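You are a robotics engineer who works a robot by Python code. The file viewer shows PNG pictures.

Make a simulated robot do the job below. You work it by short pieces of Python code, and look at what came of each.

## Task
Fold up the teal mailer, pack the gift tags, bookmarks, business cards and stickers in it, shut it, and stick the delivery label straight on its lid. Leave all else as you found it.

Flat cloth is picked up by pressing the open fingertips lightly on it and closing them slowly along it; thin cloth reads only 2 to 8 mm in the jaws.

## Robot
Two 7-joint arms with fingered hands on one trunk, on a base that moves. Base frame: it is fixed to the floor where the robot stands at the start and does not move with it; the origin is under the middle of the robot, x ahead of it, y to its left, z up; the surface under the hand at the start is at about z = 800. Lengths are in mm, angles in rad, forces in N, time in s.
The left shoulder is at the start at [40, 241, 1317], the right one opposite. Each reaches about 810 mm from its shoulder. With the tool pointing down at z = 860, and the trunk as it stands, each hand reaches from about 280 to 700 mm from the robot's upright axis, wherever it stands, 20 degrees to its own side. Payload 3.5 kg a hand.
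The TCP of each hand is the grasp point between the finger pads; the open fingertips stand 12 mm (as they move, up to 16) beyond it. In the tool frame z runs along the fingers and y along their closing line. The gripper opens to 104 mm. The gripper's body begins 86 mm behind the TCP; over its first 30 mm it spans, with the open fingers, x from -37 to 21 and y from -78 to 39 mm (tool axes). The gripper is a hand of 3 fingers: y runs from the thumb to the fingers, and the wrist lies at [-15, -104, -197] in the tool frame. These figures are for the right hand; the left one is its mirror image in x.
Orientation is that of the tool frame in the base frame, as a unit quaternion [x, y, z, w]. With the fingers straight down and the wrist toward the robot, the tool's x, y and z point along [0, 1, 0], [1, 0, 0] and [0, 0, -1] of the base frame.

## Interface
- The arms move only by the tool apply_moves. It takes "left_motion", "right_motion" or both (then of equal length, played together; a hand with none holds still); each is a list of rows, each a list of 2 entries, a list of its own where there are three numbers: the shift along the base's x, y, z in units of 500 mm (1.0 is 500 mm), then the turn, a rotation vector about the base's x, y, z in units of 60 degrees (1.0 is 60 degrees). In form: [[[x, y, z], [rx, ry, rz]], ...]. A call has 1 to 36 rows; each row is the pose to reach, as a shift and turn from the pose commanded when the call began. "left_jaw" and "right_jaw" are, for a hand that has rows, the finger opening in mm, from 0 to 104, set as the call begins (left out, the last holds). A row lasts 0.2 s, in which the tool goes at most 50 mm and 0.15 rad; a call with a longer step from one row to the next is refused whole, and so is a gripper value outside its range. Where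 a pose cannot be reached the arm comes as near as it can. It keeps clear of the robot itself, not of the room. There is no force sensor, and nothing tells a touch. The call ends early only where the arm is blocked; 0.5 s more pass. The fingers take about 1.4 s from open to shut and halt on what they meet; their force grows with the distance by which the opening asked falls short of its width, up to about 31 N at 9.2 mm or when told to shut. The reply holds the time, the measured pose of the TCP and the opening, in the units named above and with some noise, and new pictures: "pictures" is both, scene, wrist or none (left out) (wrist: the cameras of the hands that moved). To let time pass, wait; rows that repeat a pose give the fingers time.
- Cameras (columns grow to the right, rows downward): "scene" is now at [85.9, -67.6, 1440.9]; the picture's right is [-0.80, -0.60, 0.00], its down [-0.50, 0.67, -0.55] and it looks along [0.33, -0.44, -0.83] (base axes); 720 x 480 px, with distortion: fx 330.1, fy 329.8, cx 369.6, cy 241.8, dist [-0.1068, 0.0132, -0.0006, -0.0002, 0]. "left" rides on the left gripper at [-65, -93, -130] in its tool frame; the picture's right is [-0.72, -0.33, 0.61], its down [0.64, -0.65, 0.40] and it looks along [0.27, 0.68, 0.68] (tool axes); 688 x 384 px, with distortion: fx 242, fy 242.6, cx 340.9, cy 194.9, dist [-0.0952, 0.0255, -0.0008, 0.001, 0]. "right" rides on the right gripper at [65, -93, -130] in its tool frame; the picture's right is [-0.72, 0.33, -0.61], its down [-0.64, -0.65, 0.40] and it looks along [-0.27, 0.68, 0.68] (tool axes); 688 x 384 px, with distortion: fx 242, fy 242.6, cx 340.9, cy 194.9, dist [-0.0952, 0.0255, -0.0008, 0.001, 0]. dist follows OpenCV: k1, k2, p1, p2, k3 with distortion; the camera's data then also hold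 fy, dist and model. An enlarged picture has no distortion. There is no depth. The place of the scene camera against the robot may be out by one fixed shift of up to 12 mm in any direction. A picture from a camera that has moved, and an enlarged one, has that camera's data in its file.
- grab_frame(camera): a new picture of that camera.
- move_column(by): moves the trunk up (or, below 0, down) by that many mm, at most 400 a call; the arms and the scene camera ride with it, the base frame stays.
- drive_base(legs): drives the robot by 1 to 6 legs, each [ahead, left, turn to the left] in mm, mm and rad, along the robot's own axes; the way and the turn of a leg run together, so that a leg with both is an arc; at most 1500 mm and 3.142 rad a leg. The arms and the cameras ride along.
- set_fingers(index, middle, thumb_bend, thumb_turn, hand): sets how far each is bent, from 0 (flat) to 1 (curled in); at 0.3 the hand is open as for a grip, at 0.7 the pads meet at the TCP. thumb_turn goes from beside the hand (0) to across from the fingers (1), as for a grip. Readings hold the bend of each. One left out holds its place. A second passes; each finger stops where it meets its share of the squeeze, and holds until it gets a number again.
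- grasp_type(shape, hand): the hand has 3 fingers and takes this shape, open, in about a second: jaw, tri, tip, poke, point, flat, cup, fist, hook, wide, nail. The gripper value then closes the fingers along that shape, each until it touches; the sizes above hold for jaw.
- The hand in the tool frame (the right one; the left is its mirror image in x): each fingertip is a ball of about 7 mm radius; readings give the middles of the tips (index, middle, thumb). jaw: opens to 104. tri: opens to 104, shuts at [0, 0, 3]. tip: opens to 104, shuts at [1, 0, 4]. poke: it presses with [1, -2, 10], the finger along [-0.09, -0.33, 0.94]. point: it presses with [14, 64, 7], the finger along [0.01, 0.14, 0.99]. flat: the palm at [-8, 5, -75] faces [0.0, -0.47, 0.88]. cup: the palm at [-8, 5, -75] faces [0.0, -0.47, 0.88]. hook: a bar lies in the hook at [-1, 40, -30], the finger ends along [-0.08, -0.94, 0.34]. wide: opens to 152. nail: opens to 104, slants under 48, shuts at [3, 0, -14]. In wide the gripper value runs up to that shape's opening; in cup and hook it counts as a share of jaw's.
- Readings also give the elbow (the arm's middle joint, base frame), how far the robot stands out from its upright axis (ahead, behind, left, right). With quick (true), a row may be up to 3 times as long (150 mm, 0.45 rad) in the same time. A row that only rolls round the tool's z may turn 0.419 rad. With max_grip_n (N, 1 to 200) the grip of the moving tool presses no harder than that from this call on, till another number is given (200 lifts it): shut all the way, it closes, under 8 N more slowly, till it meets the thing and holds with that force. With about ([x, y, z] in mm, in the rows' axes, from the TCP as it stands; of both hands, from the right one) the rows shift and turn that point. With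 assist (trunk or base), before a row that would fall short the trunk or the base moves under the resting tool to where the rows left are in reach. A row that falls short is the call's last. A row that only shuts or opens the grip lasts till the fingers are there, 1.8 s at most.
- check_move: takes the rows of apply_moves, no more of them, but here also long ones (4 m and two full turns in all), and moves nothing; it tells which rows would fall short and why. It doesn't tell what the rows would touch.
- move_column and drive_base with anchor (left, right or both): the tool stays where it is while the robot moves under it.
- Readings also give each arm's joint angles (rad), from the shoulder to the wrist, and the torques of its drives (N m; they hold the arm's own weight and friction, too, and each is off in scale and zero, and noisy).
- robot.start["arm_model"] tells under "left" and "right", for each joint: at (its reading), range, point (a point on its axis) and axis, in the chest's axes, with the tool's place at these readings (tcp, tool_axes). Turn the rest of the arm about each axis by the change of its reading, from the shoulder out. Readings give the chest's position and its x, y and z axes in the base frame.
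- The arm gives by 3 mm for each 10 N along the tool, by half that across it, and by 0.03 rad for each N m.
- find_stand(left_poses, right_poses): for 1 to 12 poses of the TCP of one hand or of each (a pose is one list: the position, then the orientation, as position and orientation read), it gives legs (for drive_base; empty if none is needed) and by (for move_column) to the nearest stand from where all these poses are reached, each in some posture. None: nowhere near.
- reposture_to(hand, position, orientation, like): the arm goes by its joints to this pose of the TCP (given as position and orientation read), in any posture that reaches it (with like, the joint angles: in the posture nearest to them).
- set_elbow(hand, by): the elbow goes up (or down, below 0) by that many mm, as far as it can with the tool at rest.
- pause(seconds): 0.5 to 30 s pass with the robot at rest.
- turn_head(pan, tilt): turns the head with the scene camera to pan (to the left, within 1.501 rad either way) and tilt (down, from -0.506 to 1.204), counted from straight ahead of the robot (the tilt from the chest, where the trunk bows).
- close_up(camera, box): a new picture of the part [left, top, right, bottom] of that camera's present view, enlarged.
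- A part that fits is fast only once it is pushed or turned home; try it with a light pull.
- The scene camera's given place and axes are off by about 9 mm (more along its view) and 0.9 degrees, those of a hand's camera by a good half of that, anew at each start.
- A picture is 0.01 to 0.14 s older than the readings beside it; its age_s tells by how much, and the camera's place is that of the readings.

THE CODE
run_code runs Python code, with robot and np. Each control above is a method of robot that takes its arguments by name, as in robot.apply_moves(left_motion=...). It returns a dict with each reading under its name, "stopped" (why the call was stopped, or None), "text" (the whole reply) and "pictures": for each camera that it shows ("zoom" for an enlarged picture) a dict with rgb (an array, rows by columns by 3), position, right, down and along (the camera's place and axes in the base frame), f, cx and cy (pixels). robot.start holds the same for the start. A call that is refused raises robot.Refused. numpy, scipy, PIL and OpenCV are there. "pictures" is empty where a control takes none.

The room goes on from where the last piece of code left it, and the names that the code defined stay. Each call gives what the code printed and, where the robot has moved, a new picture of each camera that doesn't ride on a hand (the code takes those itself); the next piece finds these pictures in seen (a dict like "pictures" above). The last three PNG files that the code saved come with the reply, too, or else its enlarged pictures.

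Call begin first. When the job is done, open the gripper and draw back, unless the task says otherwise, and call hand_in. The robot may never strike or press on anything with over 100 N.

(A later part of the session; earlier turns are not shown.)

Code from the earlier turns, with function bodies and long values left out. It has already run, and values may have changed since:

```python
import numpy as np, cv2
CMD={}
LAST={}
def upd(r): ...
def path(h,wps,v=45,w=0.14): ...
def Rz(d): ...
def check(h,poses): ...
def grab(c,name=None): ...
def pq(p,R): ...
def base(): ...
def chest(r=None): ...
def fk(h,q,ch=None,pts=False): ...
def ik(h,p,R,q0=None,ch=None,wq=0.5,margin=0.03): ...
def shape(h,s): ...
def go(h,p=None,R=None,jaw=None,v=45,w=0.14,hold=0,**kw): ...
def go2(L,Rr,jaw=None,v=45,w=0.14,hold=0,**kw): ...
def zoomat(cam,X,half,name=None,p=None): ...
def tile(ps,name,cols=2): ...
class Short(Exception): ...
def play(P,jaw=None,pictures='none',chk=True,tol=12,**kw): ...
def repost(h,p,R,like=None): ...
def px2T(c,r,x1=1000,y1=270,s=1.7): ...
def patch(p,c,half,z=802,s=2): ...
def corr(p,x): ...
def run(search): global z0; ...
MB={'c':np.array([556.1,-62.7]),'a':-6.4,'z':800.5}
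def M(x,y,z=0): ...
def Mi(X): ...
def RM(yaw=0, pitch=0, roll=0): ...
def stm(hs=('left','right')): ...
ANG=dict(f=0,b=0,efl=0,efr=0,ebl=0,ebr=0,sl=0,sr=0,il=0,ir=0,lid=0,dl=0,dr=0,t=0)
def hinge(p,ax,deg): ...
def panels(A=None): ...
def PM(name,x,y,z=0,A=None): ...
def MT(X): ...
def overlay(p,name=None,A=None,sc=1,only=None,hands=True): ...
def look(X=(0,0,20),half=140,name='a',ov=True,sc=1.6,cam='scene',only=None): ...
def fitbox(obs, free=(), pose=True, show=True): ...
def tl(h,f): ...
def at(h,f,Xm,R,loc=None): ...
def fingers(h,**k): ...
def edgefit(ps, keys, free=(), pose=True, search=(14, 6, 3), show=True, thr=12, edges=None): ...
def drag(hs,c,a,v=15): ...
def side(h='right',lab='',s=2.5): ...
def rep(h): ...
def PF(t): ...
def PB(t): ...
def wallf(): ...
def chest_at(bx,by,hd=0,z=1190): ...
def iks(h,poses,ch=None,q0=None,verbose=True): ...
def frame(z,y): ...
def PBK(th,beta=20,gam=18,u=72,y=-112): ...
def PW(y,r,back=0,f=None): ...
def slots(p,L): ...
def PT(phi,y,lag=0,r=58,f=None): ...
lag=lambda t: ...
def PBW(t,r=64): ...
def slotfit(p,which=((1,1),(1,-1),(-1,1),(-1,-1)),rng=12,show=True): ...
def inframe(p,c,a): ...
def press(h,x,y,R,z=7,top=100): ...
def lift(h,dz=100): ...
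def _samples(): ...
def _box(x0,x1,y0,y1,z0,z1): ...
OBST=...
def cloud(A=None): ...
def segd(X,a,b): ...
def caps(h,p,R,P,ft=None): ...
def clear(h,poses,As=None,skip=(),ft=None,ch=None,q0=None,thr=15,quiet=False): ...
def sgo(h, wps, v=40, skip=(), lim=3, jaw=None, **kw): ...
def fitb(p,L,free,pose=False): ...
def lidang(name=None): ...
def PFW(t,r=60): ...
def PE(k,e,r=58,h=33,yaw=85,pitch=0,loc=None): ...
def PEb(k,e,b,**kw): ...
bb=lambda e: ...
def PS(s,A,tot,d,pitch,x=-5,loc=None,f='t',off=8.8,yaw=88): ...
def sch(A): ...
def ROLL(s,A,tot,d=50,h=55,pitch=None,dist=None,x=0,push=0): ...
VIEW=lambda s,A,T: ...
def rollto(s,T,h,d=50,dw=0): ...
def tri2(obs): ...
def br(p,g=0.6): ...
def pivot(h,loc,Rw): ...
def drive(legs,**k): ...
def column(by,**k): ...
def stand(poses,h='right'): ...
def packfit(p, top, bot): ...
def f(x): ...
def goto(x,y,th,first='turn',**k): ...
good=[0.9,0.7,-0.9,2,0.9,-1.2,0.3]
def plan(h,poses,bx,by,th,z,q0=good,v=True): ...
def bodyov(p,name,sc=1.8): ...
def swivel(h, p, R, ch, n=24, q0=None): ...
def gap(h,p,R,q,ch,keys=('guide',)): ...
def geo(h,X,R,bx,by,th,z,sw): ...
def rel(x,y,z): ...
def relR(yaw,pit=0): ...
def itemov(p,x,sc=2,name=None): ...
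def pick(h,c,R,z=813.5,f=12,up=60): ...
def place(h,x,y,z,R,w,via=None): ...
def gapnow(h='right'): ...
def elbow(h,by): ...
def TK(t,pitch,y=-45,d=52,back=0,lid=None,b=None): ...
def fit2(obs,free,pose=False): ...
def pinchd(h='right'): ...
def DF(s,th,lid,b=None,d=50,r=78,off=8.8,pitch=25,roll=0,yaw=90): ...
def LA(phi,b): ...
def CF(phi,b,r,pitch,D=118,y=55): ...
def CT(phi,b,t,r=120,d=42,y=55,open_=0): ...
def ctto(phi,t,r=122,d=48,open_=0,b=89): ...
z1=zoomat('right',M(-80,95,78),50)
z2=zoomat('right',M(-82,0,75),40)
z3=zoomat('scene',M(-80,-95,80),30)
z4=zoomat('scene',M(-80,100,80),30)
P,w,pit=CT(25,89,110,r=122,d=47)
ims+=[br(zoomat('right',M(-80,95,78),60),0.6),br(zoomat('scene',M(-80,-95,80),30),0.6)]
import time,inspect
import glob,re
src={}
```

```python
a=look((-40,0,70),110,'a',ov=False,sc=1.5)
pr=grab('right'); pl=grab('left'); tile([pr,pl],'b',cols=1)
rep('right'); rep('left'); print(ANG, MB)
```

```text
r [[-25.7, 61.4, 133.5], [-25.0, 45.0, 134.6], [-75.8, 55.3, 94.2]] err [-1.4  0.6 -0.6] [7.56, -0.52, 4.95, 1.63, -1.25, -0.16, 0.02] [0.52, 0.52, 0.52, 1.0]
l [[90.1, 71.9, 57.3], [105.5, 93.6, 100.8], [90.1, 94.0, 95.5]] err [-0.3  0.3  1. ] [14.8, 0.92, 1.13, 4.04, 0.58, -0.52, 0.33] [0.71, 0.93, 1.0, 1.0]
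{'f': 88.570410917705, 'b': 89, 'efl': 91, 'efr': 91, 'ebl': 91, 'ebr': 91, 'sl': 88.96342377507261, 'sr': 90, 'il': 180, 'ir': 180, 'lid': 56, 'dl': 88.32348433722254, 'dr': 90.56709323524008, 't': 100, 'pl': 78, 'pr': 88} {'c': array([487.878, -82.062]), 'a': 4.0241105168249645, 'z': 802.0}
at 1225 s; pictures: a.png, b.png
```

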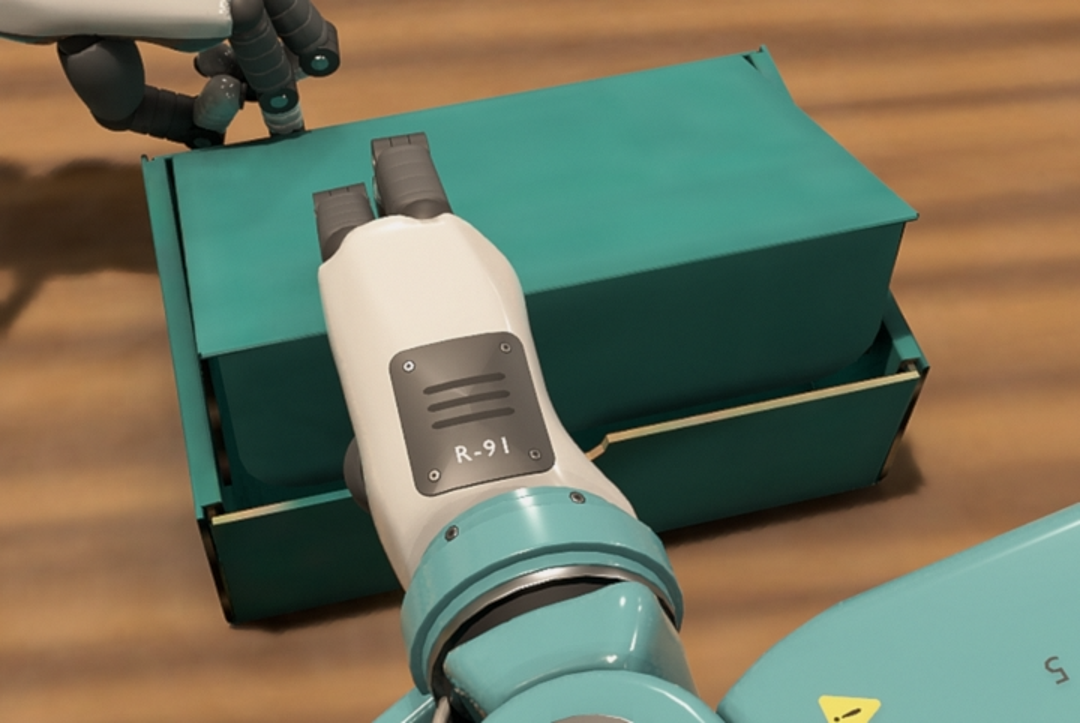

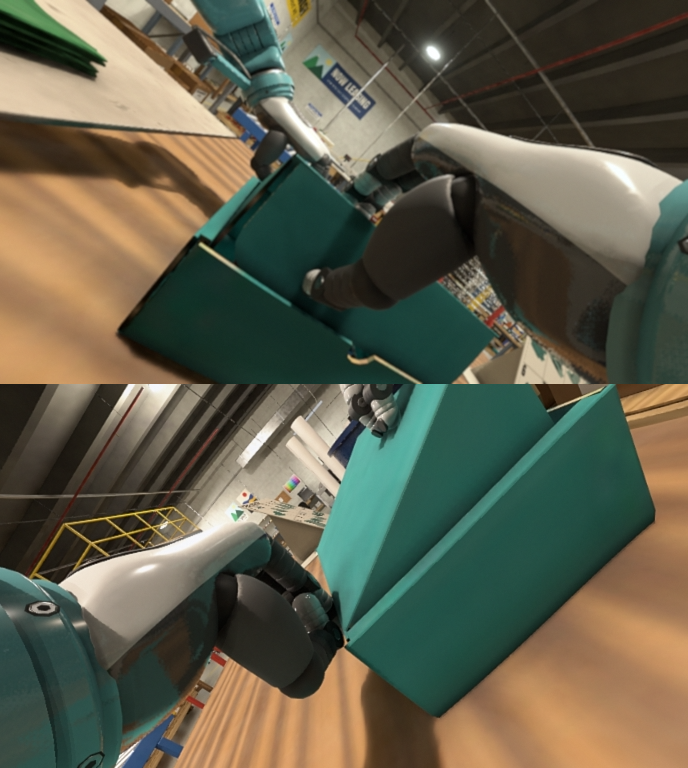

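```python
for phi,t,d in [(25,110,47),(22,108,40),(19,104,32),(17,100,27)]:
    P,w,pit=CT(phi,89,t,r=122,d=d)
    A={**LA(phi,89),'t':t}
    print(phi,t,d,'jaw',round(w,1),'pitch',round(pit,1),'thumb',PM('t',314.5+d,55,-8.8,A=A).round(1),'tip',PM('t',314.5+72,55,0,A=A).round(1),'fing',PM('lid',158+122,55,-8.8,A=A).round(1),'edge',PM('lid',314.5,55,0,A=A).round(1))
    iks('right',[P])
```

```text
25 110 47 jaw 46.7 pitch 39.7 thumb [-71.6  55.   96.2] tip [-65.   55.   70.5] fing [-24.8  55.  135. ] edge [-59.8  55.  141.6]
r e 0.0 margin 0.42 j6 [ 1.31  0.2  -2.    1.98 -0.31 -1.59  1.86] elb [ 246. -325. 1095.] wr [ 229.  -60. 1005.]
22 108 40 jaw 42.9 pitch 36.5 thumb [-73.5  55.   95.5] tip [-67.   55.   62.9] fing [-27.8  55.  129.3] edge [-63.1  55.  134.1]
r e 0.0 margin 0.44 j6 [ 1.32  0.2  -1.97  1.99 -0.24 -1.57  1.84] elb [ 247. -327. 1098.] wr [ 232.  -60. 1014.]
19 104 32 jaw 39.6 pitch 30.9 thumb [-76.4  55.   96. ] tip [-71.1  55.   55.3] fing [-30.4  55.  123.5] edge [-65.9  55.  126.4]
r e 0.0 margin 0.47 j6 [ 1.34  0.21 -1.93  2.   -0.11 -1.54  1.8 ] elb [ 249. -329. 1105.] wr [ 240.  -59. 1030.]
17 100 27 jaw 38.1 pitch 26.7 thumb [-78.5  55.   96.1] tip [-75.3  55.   50.4] fing [-32.   55.  119.5] edge [-67.6  55.  121.2]
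r e 0.0 margin 0.49 j6 [ 1.35  0.22 -1.89  2.01 -0.01 -1.52  1.76] elb [ 250. -331. 1110.] wr [ 247.  -59. 1042.]
at 1225 s; pictures: none, as the robot has not moved
```

```python
ctto(22,108,d=40); ctto(19,104,d=32)
a=look((-40,0,70),110,'a',ov=False,sc=1.5)
pr=grab('right'); pl=grab('left'); tile([pr,pl],'b',cols=1)
```

```text
22 108 42.9 44.6 r [[-26.7, 62.8, 130.8], [-27.1, 45.4, 130.6], [-74.9, 56.3, 97.2]] err [-0.2  1.6  1.9] [7.39, -0.41, 4.56, 2.21, -0.7, -0.05, 0.01] [0.53, 0.53, 0.53, 1.0]
19 104 39.6 39.9 r [[-32.9, 60.7, 124.7], [-31.2, 44.0, 124.0], [-81.0, 54.3, 95.6]] err [-2.4  0.1  0.8] [7.32, -0.13, 4.45, 2.29, -0.71, -0.13, 0.0] [0.54, 0.54, 0.55, 1.0]
at 1226 s; pictures: scene, a.png, b.png
```

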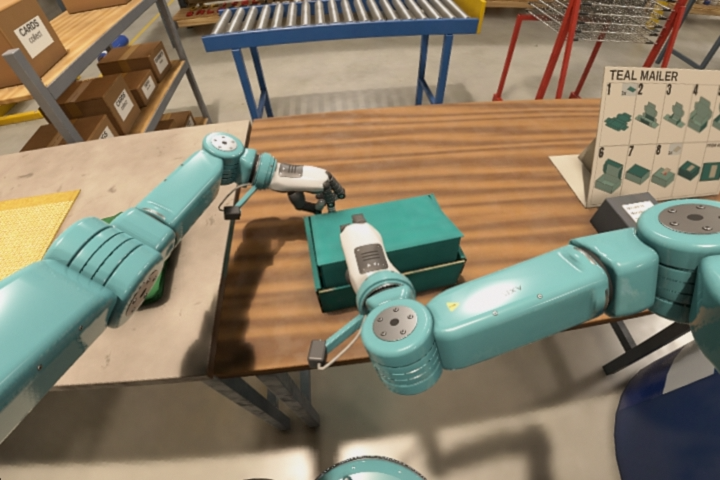

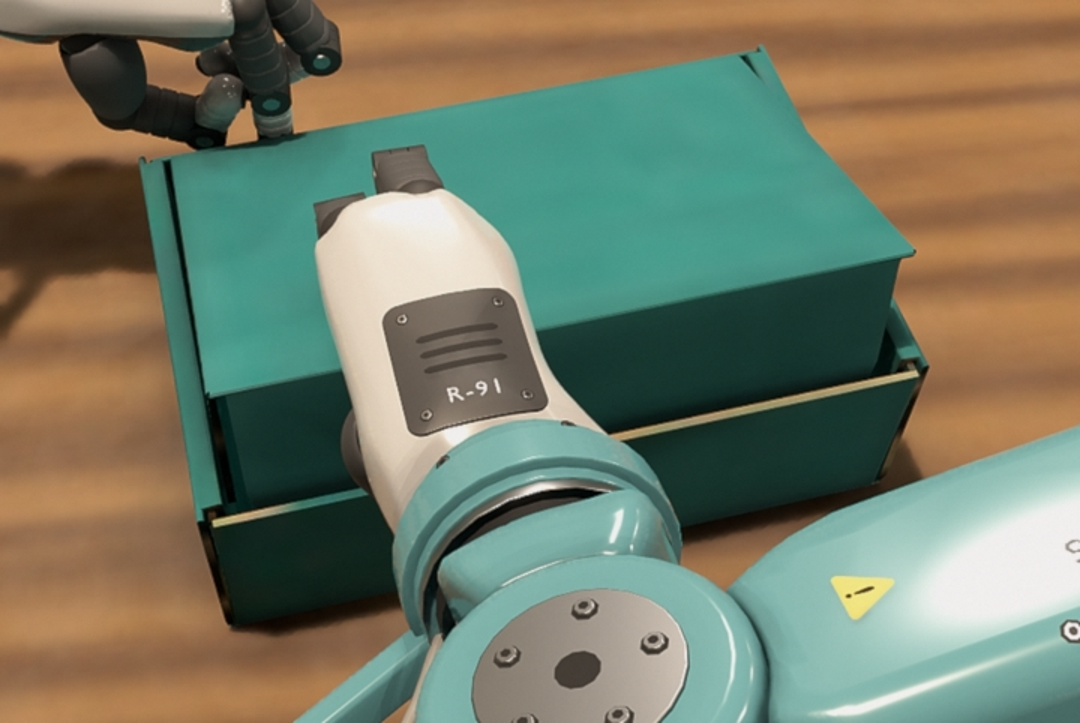

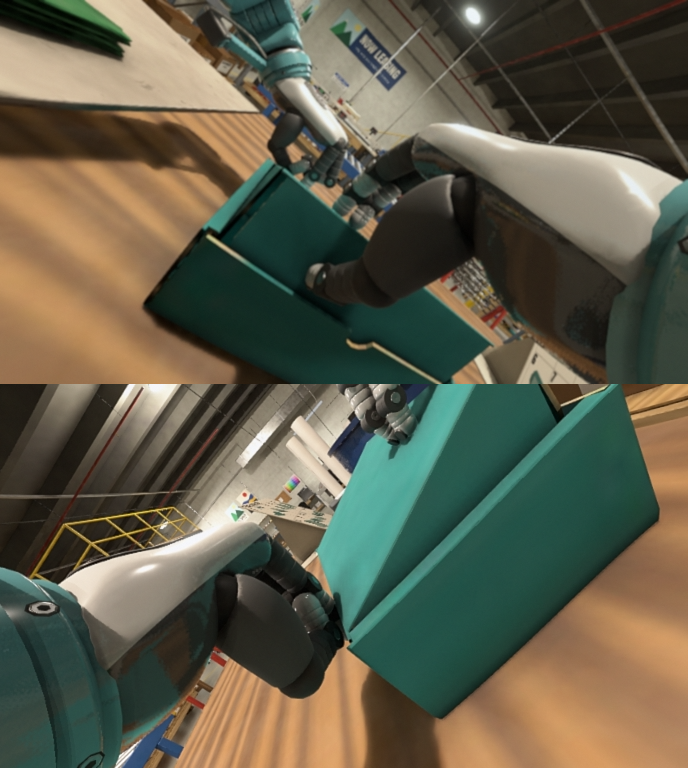

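```python
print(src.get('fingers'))
r=upd(robot.set_fingers(thumb_bend=0.46,hand='right')); rep('right')
r=upd(robot.set_fingers(thumb_bend=0.3,hand='right')); rep('right')
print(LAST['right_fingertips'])
a=look((-40,0,70),110,'a',ov=False,sc=1.5)
pr=grab('right'); pl=grab('left'); tile([pr,pl],'b',cols=1)
```

```text
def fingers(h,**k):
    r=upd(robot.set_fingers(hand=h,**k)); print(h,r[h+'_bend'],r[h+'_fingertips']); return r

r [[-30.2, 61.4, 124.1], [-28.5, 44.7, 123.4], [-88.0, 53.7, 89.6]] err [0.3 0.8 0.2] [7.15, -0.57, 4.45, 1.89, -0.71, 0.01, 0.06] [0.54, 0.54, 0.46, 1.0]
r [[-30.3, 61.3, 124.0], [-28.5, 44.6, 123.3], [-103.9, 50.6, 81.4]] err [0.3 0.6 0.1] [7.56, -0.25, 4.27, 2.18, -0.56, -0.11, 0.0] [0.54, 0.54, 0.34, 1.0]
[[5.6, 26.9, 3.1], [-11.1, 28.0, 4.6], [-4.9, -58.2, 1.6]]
at 1229 s; pictures: scene, a.png, b.png
```

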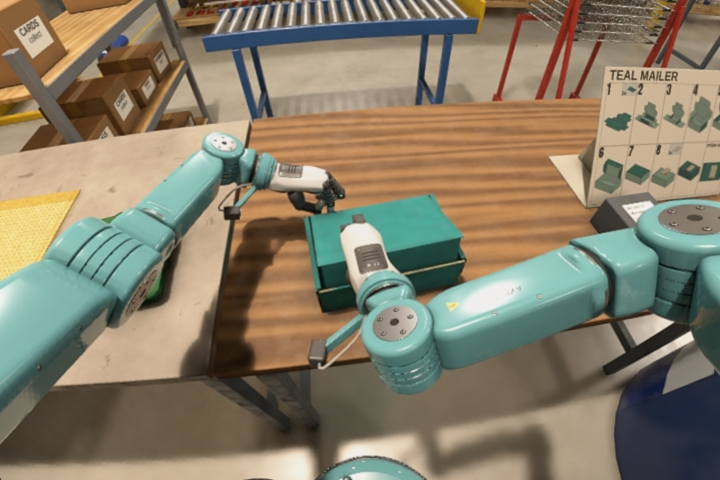

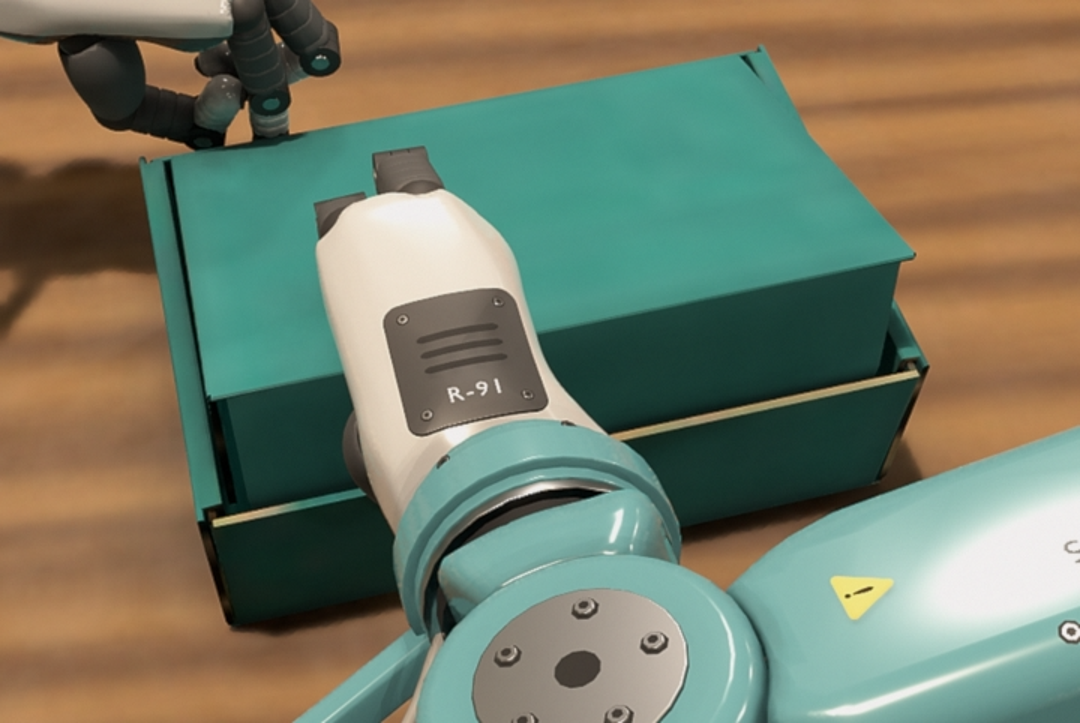

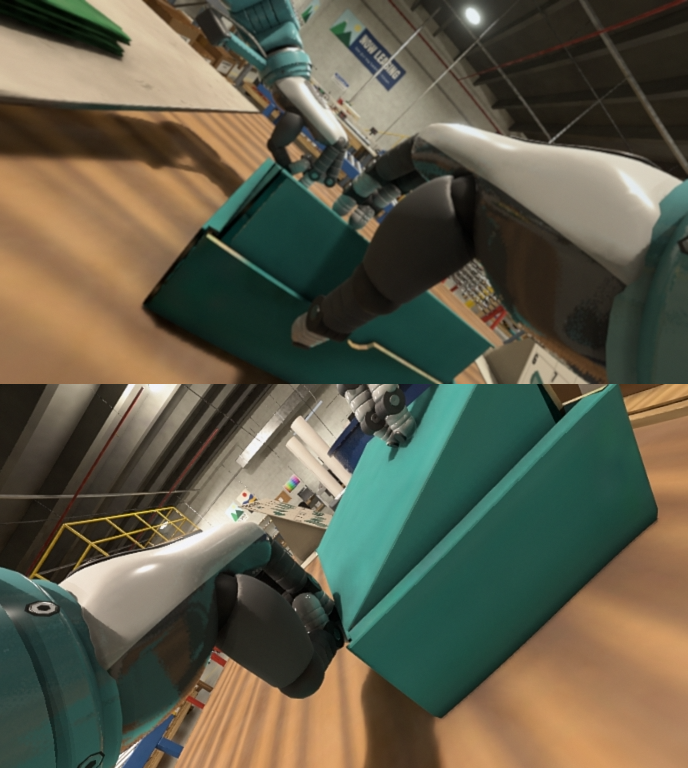

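```python
for phi,pit in [(16,28),(13,25),(10,22),(6,20)]:
    P=CF(phi,89,122,pit,D=54)
    go('right',*P,v=4,w=0.05); print(phi,end=' '); rep('right')
a=look((-40,0,70),110,'a',ov=False,sc=1.5)
pr=grab('right'); pl=grab('left'); tile([pr,pl],'b',cols=1)
```

```text
16 r [[-31.7, 61.2, 117.3], [-30.2, 44.6, 116.9], [-107.5, 50.7, 78.4]] err [ 1.3  0.6 -0.6] [6.79, -0.23, 4.42, 1.94, -0.41, 0.08, 0.05] [0.54, 0.53, 0.34, 1.0]
13 r [[-33.6, 60.2, 111.2], [-32.1, 43.6, 110.8], [-111.2, 49.7, 76.2]] err [ 1.5 -0.4 -0.7] [7.45, -0.58, 4.31, 2.14, -0.36, 0.15, -0.01] [0.54, 0.53, 0.34, 1.0]
10 r [[-37.6, 60.6, 104.4], [-36.1, 44.0, 103.9], [-116.9, 50.0, 73.4]] err [-0.9 -0.  -1.4] [6.87, -0.41, 4.72, 2.61, -0.36, 0.11, 0.01] [0.54, 0.53, 0.34, 1.0]
6 r [[-38.5, 61.0, 95.9], [-37.0, 44.4, 95.4], [-118.8, 50.6, 67.6]] err [-0.   0.4 -1.6] [7.0, -0.91, 4.56, 2.31, -0.39, 0.05, 0.04] [0.54, 0.53, 0.34, 1.0]
at 1232 s; pictures: scene, a.png, b.png
```

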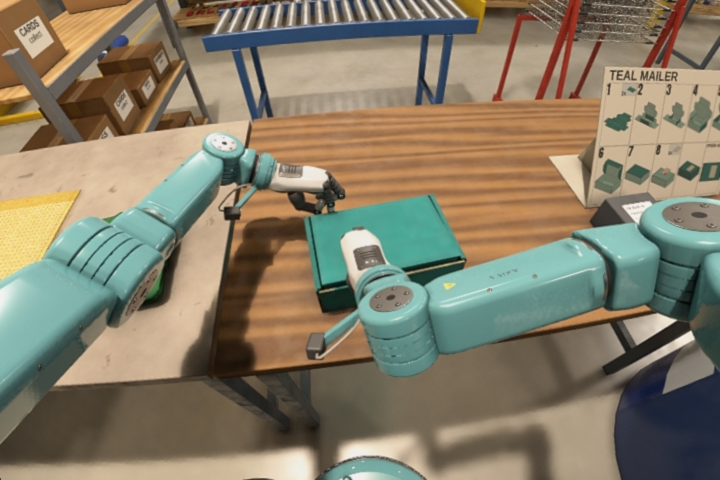

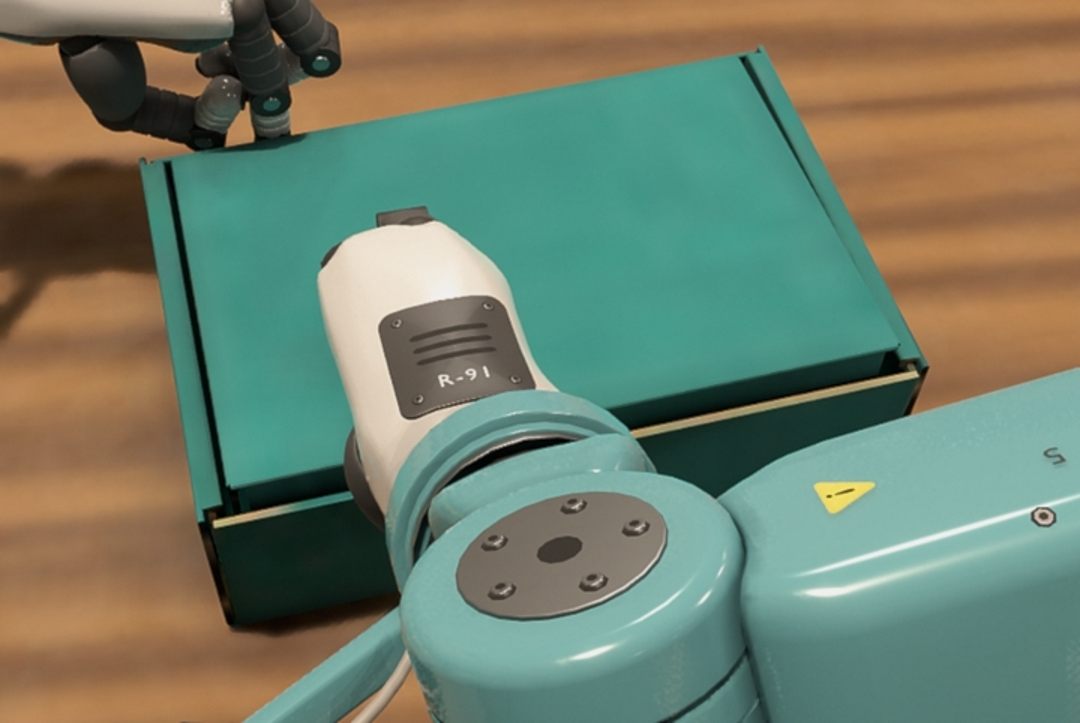

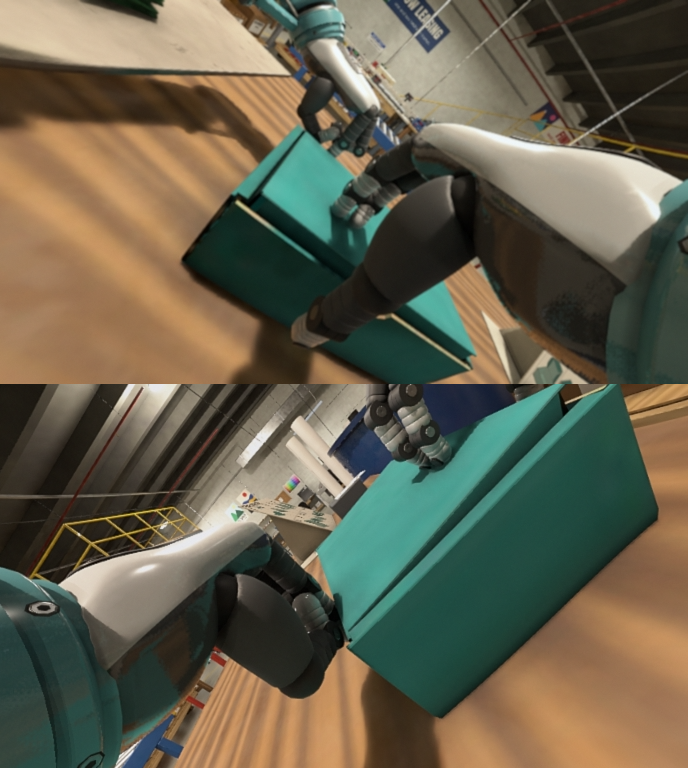

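```python
for phi,pit in [(3,20),(1,20),(0,20),(-1,20)]:
    P=CF(phi,89,122,pit,D=54)
    go('right',*P,v=3,w=0.05); print(phi,end=' '); rep('right')
a=look((-40,0,70),110,'a',ov=False,sc=1.5)
pr=grab('right'); pl=grab('left'); tile([pr,pl],'b',cols=1)
```

```text
3 r [[-39.1, 62.0, 90.4], [-37.6, 45.4, 89.9], [-119.4, 51.5, 62.4]] err [ 0.3  1.4 -0.6] [7.44, -0.55, 4.47, 2.49, -0.55, -0.01, 0.03] [0.54, 0.53, 0.34, 1.0]
1 r [[-39.4, 61.3, 85.9], [-37.9, 44.7, 85.4], [-119.7, 50.9, 57.6]] err [ 0.4  0.8 -1. ] [7.27, -0.96, 4.47, 2.59, -0.54, 0.02, 0.05] [0.54, 0.53, 0.34, 1.0]
0 r [[-40.4, 60.7, 84.1], [-37.2, 44.2, 85.0], [-120.6, 50.2, 55.8]] err [-0.4  0.1 -0.6] [6.86, -0.97, 3.96, 2.61, -0.35, 0.04, 0.06] [0.54, 0.53, 0.34, 1.0]
-1 r [[-40.2, 60.7, 83.9], [-38.0, 43.9, 83.5], [-120.5, 50.2, 55.5]] err [-0.2  0.1  1.3] [6.11, -0.82, 3.19, 1.89, -0.03, 0.24, 0.02] [0.55, 0.53, 0.34, 1.0]
at 1235 s; pictures: scene, a.png, b.png
```

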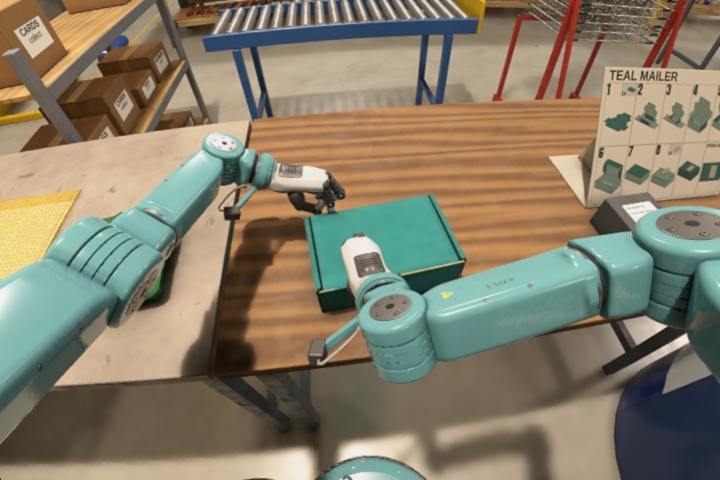

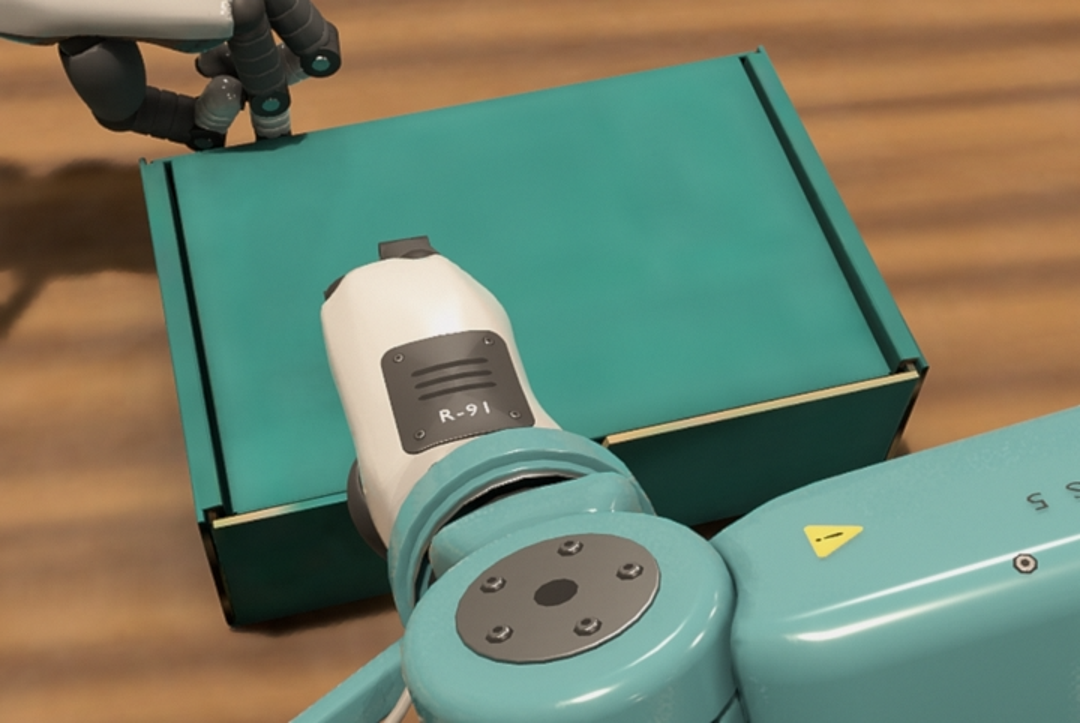

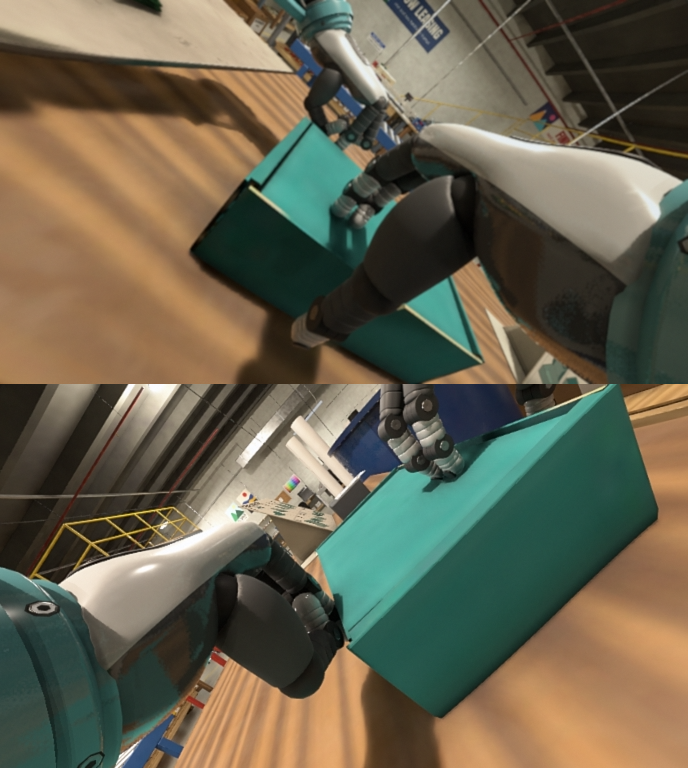

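```python
P=CF(-2,89,122,20,D=54); go('right',*P,v=3,w=0.05); rep('right')
upd(robot.pause(seconds=2)); rep('right')
for phi in (0,3,8):
    P=CF(phi,89,122,20,D=54); go('right',*P,v=4,w=0.05); print(phi,end=' '); rep('right')
a=look((-40,0,70),110,'a',ov=False,sc=1.5)
pr=grab('right'); pl=grab('left'); tile([pr,pl],'b',cols=1)
```

```text
r [[-40.4, 60.7, 83.7], [-36.7, 44.5, 83.5], [-120.5, 50.0, 55.0]] err [-0.2  0.   3.1] [5.59, 0.25, 2.35, 2.08, 0.55, 0.07, 0.02] [0.54, 0.53, 0.34, 1.0]
r [[-40.8, 61.6, 84.1], [-37.2, 45.4, 83.9], [-120.8, 50.9, 55.1]] err [-0.6  1.   3.4] [5.78, -0.22, 2.72, 1.58, 0.62, 0.04, -0.02] [0.54, 0.53, 0.34, 1.0]
0 r [[-40.8, 61.4, 83.7], [-38.0, 44.9, 83.5], [-121.0, 50.7, 55.4]] err [-0.8  0.7 -1. ] [7.56, -0.55, 4.54, 2.04, -0.42, 0.1, 0.0] [0.55, 0.53, 0.34, 1.0]
3 r [[-39.0, 60.5, 90.3], [-38.3, 43.9, 89.8], [-119.4, 50.0, 62.3]] err [ 0.3 -0.1 -0.7] [8.02, -0.4, 4.97, 1.94, -1.02, -0.09, 0.06] [0.55, 0.54, 0.34, 1.0]
8 r [[-38.6, 61.1, 99.7], [-37.9, 44.5, 99.2], [-118.9, 50.6, 71.7]] err [-1.   0.5 -1.8] [7.93, -0.45, 5.14, 2.48, -0.87, -0.14, 0.01] [0.55, 0.54, 0.34, 1.0]
at 1240 s; pictures: scene, a.png, b.png
```

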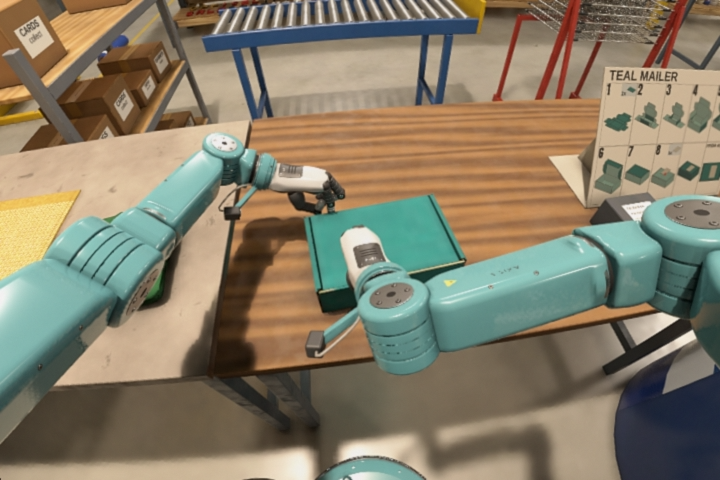

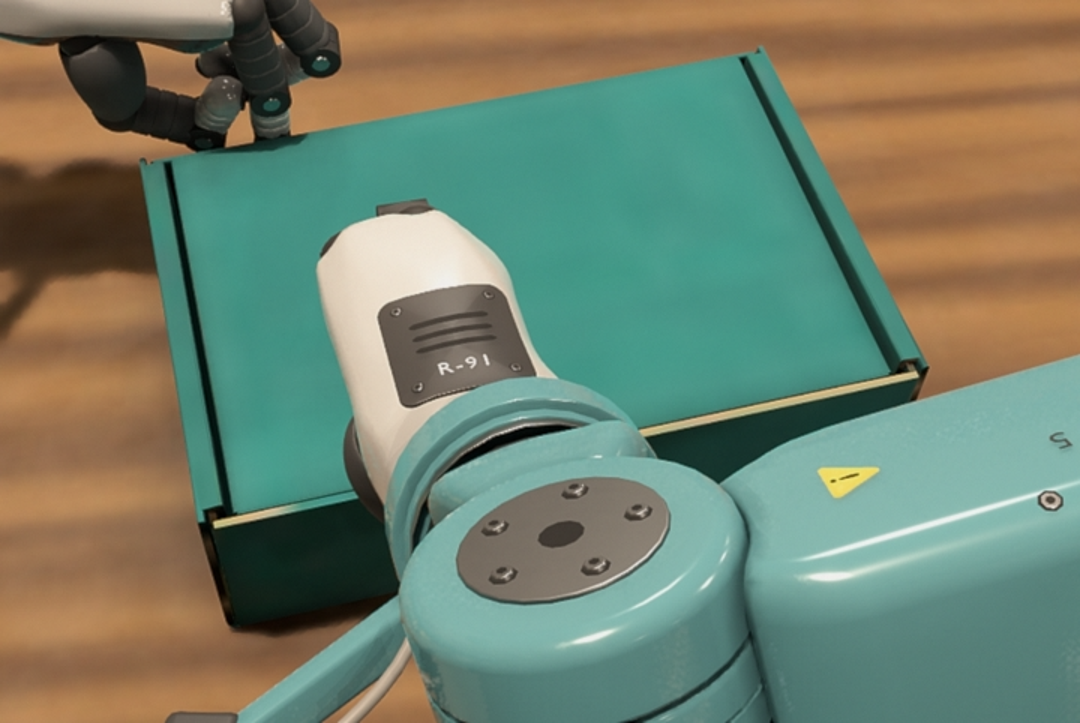

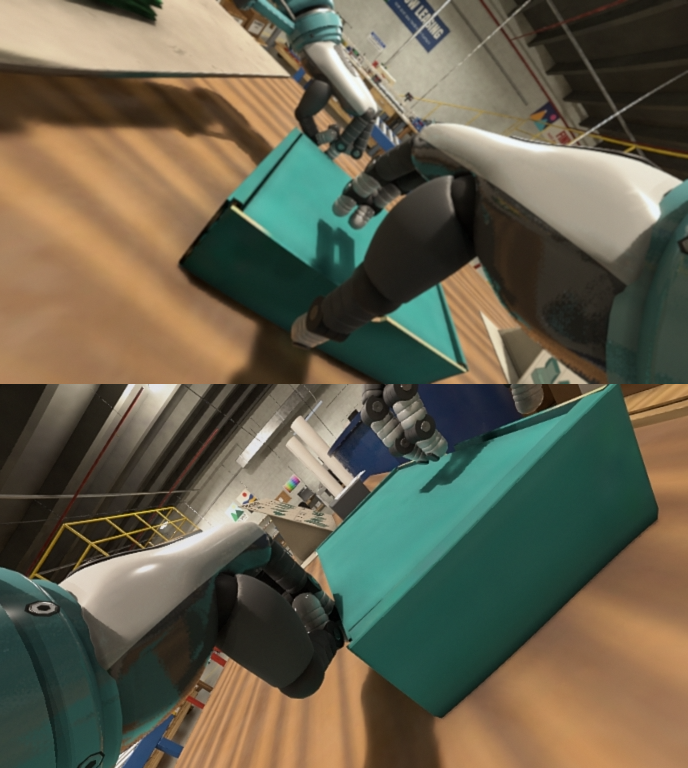

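```python
p,R=CMD['right']; go('right',p+np.array([0,0,90]),R,v=25)
p,R=CMD['left']; d=Rz(MB['a']).apply([15,0,0])
go('left',p+d,R,v=10)
print(check('left',[(p+d+np.array([0,0,100]),R)]))
go('left',p+d+np.array([0,0,100]),R,v=25)
rep('left');rep('right')
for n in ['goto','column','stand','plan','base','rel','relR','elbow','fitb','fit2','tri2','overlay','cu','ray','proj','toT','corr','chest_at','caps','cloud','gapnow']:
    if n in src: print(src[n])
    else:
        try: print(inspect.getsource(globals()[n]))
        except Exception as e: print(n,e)
print(OBST,good)
```

```text
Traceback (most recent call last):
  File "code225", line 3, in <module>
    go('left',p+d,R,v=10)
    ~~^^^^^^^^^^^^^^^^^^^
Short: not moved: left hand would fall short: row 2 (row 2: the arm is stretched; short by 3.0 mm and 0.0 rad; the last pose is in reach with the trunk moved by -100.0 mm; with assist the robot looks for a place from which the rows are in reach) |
at 1241 s; pictures: scene
```

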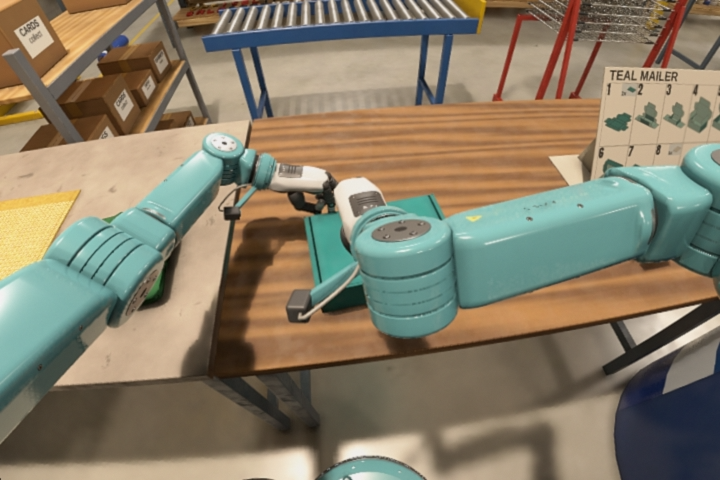

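```python
p,R=CMD['left']; Q=Rz(MB['a'])
w=[(p+Q.apply([5,0,3]),R),(p+Q.apply([9,2,15]),R),(p+Q.apply([12,8,45]),R),(p+Q.apply([5,40,110]),R)]
print(check('left',w))
play({'left':path('left',w[:2],6)}); rep('left')
play({'left':path('left',w[2:],25)})
rep('left');rep('right')
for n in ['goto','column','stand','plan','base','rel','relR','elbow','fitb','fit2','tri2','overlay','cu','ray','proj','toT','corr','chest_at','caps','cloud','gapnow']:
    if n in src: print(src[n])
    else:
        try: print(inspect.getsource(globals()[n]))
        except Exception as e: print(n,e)
print(OBST,good)
```

```text
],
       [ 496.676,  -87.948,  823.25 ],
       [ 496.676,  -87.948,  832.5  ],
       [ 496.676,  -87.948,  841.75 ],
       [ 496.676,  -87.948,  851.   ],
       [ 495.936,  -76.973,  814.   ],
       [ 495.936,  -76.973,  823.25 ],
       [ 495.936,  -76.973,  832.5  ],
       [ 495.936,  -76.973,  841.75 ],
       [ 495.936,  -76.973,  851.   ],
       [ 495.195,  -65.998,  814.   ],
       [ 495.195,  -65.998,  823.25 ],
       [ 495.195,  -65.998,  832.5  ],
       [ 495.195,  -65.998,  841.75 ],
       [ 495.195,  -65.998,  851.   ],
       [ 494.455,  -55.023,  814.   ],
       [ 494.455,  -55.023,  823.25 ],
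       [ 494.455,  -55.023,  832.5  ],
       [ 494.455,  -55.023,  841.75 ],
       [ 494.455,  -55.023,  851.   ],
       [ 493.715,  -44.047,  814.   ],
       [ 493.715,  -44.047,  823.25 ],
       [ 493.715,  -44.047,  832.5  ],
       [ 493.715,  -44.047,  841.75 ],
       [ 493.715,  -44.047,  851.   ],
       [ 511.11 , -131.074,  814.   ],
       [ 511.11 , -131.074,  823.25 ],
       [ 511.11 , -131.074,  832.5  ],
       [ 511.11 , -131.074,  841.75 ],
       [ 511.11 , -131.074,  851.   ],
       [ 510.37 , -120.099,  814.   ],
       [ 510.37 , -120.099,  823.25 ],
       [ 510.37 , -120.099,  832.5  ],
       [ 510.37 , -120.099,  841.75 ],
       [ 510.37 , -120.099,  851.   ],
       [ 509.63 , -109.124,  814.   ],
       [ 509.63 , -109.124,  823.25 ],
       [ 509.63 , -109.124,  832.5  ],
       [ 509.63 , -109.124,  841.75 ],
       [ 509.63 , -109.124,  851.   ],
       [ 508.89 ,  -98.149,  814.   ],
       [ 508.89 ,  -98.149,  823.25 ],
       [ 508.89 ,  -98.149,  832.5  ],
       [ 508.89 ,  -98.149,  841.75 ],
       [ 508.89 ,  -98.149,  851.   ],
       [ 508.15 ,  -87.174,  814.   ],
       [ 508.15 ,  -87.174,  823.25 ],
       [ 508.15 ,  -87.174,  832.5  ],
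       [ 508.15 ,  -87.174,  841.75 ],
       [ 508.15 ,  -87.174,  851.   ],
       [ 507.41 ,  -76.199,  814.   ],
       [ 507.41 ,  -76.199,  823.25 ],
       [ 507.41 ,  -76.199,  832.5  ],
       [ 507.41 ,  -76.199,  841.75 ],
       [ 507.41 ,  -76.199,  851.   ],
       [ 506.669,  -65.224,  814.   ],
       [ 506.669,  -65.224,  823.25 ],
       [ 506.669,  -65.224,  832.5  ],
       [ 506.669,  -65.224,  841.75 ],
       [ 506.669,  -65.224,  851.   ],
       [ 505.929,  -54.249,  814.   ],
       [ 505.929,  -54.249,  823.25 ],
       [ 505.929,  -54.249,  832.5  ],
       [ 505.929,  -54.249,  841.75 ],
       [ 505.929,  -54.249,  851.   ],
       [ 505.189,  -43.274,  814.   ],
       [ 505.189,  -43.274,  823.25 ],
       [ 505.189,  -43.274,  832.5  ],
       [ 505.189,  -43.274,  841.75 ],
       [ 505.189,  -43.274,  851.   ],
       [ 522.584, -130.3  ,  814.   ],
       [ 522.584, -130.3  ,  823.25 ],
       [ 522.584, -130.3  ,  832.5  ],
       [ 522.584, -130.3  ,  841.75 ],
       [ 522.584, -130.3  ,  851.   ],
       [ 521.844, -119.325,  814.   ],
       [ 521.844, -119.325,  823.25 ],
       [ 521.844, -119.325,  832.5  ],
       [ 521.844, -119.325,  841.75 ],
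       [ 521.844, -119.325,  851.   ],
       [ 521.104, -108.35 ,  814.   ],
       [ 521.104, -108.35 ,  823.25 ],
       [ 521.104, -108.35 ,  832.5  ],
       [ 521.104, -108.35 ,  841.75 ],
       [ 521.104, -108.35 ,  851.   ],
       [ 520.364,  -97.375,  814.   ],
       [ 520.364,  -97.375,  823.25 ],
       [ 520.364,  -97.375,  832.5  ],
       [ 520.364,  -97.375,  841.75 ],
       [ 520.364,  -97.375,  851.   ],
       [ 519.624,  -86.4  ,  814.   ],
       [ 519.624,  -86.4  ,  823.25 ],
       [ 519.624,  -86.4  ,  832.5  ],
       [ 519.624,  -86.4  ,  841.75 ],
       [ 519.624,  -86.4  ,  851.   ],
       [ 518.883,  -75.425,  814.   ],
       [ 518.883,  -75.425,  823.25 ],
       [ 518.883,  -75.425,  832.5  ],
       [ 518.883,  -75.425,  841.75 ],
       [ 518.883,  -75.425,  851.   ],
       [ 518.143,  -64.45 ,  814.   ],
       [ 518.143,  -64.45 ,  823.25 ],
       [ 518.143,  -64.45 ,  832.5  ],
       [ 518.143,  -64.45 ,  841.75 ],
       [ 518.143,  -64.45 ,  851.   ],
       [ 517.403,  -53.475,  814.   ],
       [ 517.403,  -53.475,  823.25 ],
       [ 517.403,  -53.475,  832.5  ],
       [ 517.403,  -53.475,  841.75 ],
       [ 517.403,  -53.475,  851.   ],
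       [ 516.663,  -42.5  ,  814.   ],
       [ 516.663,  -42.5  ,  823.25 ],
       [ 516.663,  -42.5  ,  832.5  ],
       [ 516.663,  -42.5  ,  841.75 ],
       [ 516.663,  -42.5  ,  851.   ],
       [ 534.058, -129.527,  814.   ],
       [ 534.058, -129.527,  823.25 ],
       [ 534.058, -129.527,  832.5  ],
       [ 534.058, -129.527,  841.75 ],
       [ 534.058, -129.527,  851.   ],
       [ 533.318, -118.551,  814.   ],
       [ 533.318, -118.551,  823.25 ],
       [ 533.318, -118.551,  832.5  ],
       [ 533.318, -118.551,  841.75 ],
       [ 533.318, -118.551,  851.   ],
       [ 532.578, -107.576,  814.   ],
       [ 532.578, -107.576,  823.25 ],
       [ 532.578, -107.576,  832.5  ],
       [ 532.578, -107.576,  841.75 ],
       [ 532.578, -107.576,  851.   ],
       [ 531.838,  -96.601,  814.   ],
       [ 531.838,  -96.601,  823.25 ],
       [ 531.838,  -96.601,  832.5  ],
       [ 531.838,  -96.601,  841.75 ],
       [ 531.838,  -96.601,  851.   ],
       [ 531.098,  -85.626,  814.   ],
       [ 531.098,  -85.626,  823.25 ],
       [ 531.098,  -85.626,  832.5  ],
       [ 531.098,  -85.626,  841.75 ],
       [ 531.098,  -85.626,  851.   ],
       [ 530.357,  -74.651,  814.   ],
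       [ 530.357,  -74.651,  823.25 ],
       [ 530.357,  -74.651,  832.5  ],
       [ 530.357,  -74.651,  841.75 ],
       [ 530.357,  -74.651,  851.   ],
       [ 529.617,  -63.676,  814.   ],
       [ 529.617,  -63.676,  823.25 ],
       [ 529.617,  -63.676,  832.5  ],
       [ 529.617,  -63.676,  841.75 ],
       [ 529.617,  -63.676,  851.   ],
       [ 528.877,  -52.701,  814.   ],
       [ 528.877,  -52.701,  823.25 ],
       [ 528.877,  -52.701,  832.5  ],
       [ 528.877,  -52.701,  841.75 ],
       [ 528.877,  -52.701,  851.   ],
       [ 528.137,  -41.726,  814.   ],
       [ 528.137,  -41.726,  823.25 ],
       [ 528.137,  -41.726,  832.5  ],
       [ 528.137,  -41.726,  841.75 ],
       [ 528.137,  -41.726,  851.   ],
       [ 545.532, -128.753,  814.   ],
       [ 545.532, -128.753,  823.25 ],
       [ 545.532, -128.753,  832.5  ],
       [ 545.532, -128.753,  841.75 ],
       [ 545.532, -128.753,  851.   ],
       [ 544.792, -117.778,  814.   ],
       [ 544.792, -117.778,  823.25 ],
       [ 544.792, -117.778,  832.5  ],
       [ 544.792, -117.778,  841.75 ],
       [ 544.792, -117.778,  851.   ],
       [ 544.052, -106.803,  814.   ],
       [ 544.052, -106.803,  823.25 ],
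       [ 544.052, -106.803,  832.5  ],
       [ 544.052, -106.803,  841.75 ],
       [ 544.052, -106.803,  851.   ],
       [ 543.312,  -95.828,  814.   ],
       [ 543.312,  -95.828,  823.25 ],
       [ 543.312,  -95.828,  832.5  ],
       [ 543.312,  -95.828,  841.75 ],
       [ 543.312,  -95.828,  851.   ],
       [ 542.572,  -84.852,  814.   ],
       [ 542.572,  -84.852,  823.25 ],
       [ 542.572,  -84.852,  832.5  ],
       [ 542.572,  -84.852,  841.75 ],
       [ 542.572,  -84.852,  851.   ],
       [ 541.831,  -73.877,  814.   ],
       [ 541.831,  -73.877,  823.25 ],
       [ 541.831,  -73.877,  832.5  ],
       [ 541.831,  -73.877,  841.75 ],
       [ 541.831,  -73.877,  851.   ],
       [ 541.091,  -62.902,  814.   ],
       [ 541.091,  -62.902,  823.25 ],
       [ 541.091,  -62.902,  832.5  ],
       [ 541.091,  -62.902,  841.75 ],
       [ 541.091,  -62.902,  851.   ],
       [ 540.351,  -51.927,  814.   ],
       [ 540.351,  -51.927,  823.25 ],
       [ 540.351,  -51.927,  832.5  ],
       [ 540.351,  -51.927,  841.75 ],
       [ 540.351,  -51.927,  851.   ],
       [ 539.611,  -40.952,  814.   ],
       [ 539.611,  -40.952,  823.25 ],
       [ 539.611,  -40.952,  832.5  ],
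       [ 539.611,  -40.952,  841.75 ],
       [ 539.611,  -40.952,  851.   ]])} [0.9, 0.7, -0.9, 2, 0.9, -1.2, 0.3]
at 1244 s; pictures: scene
```

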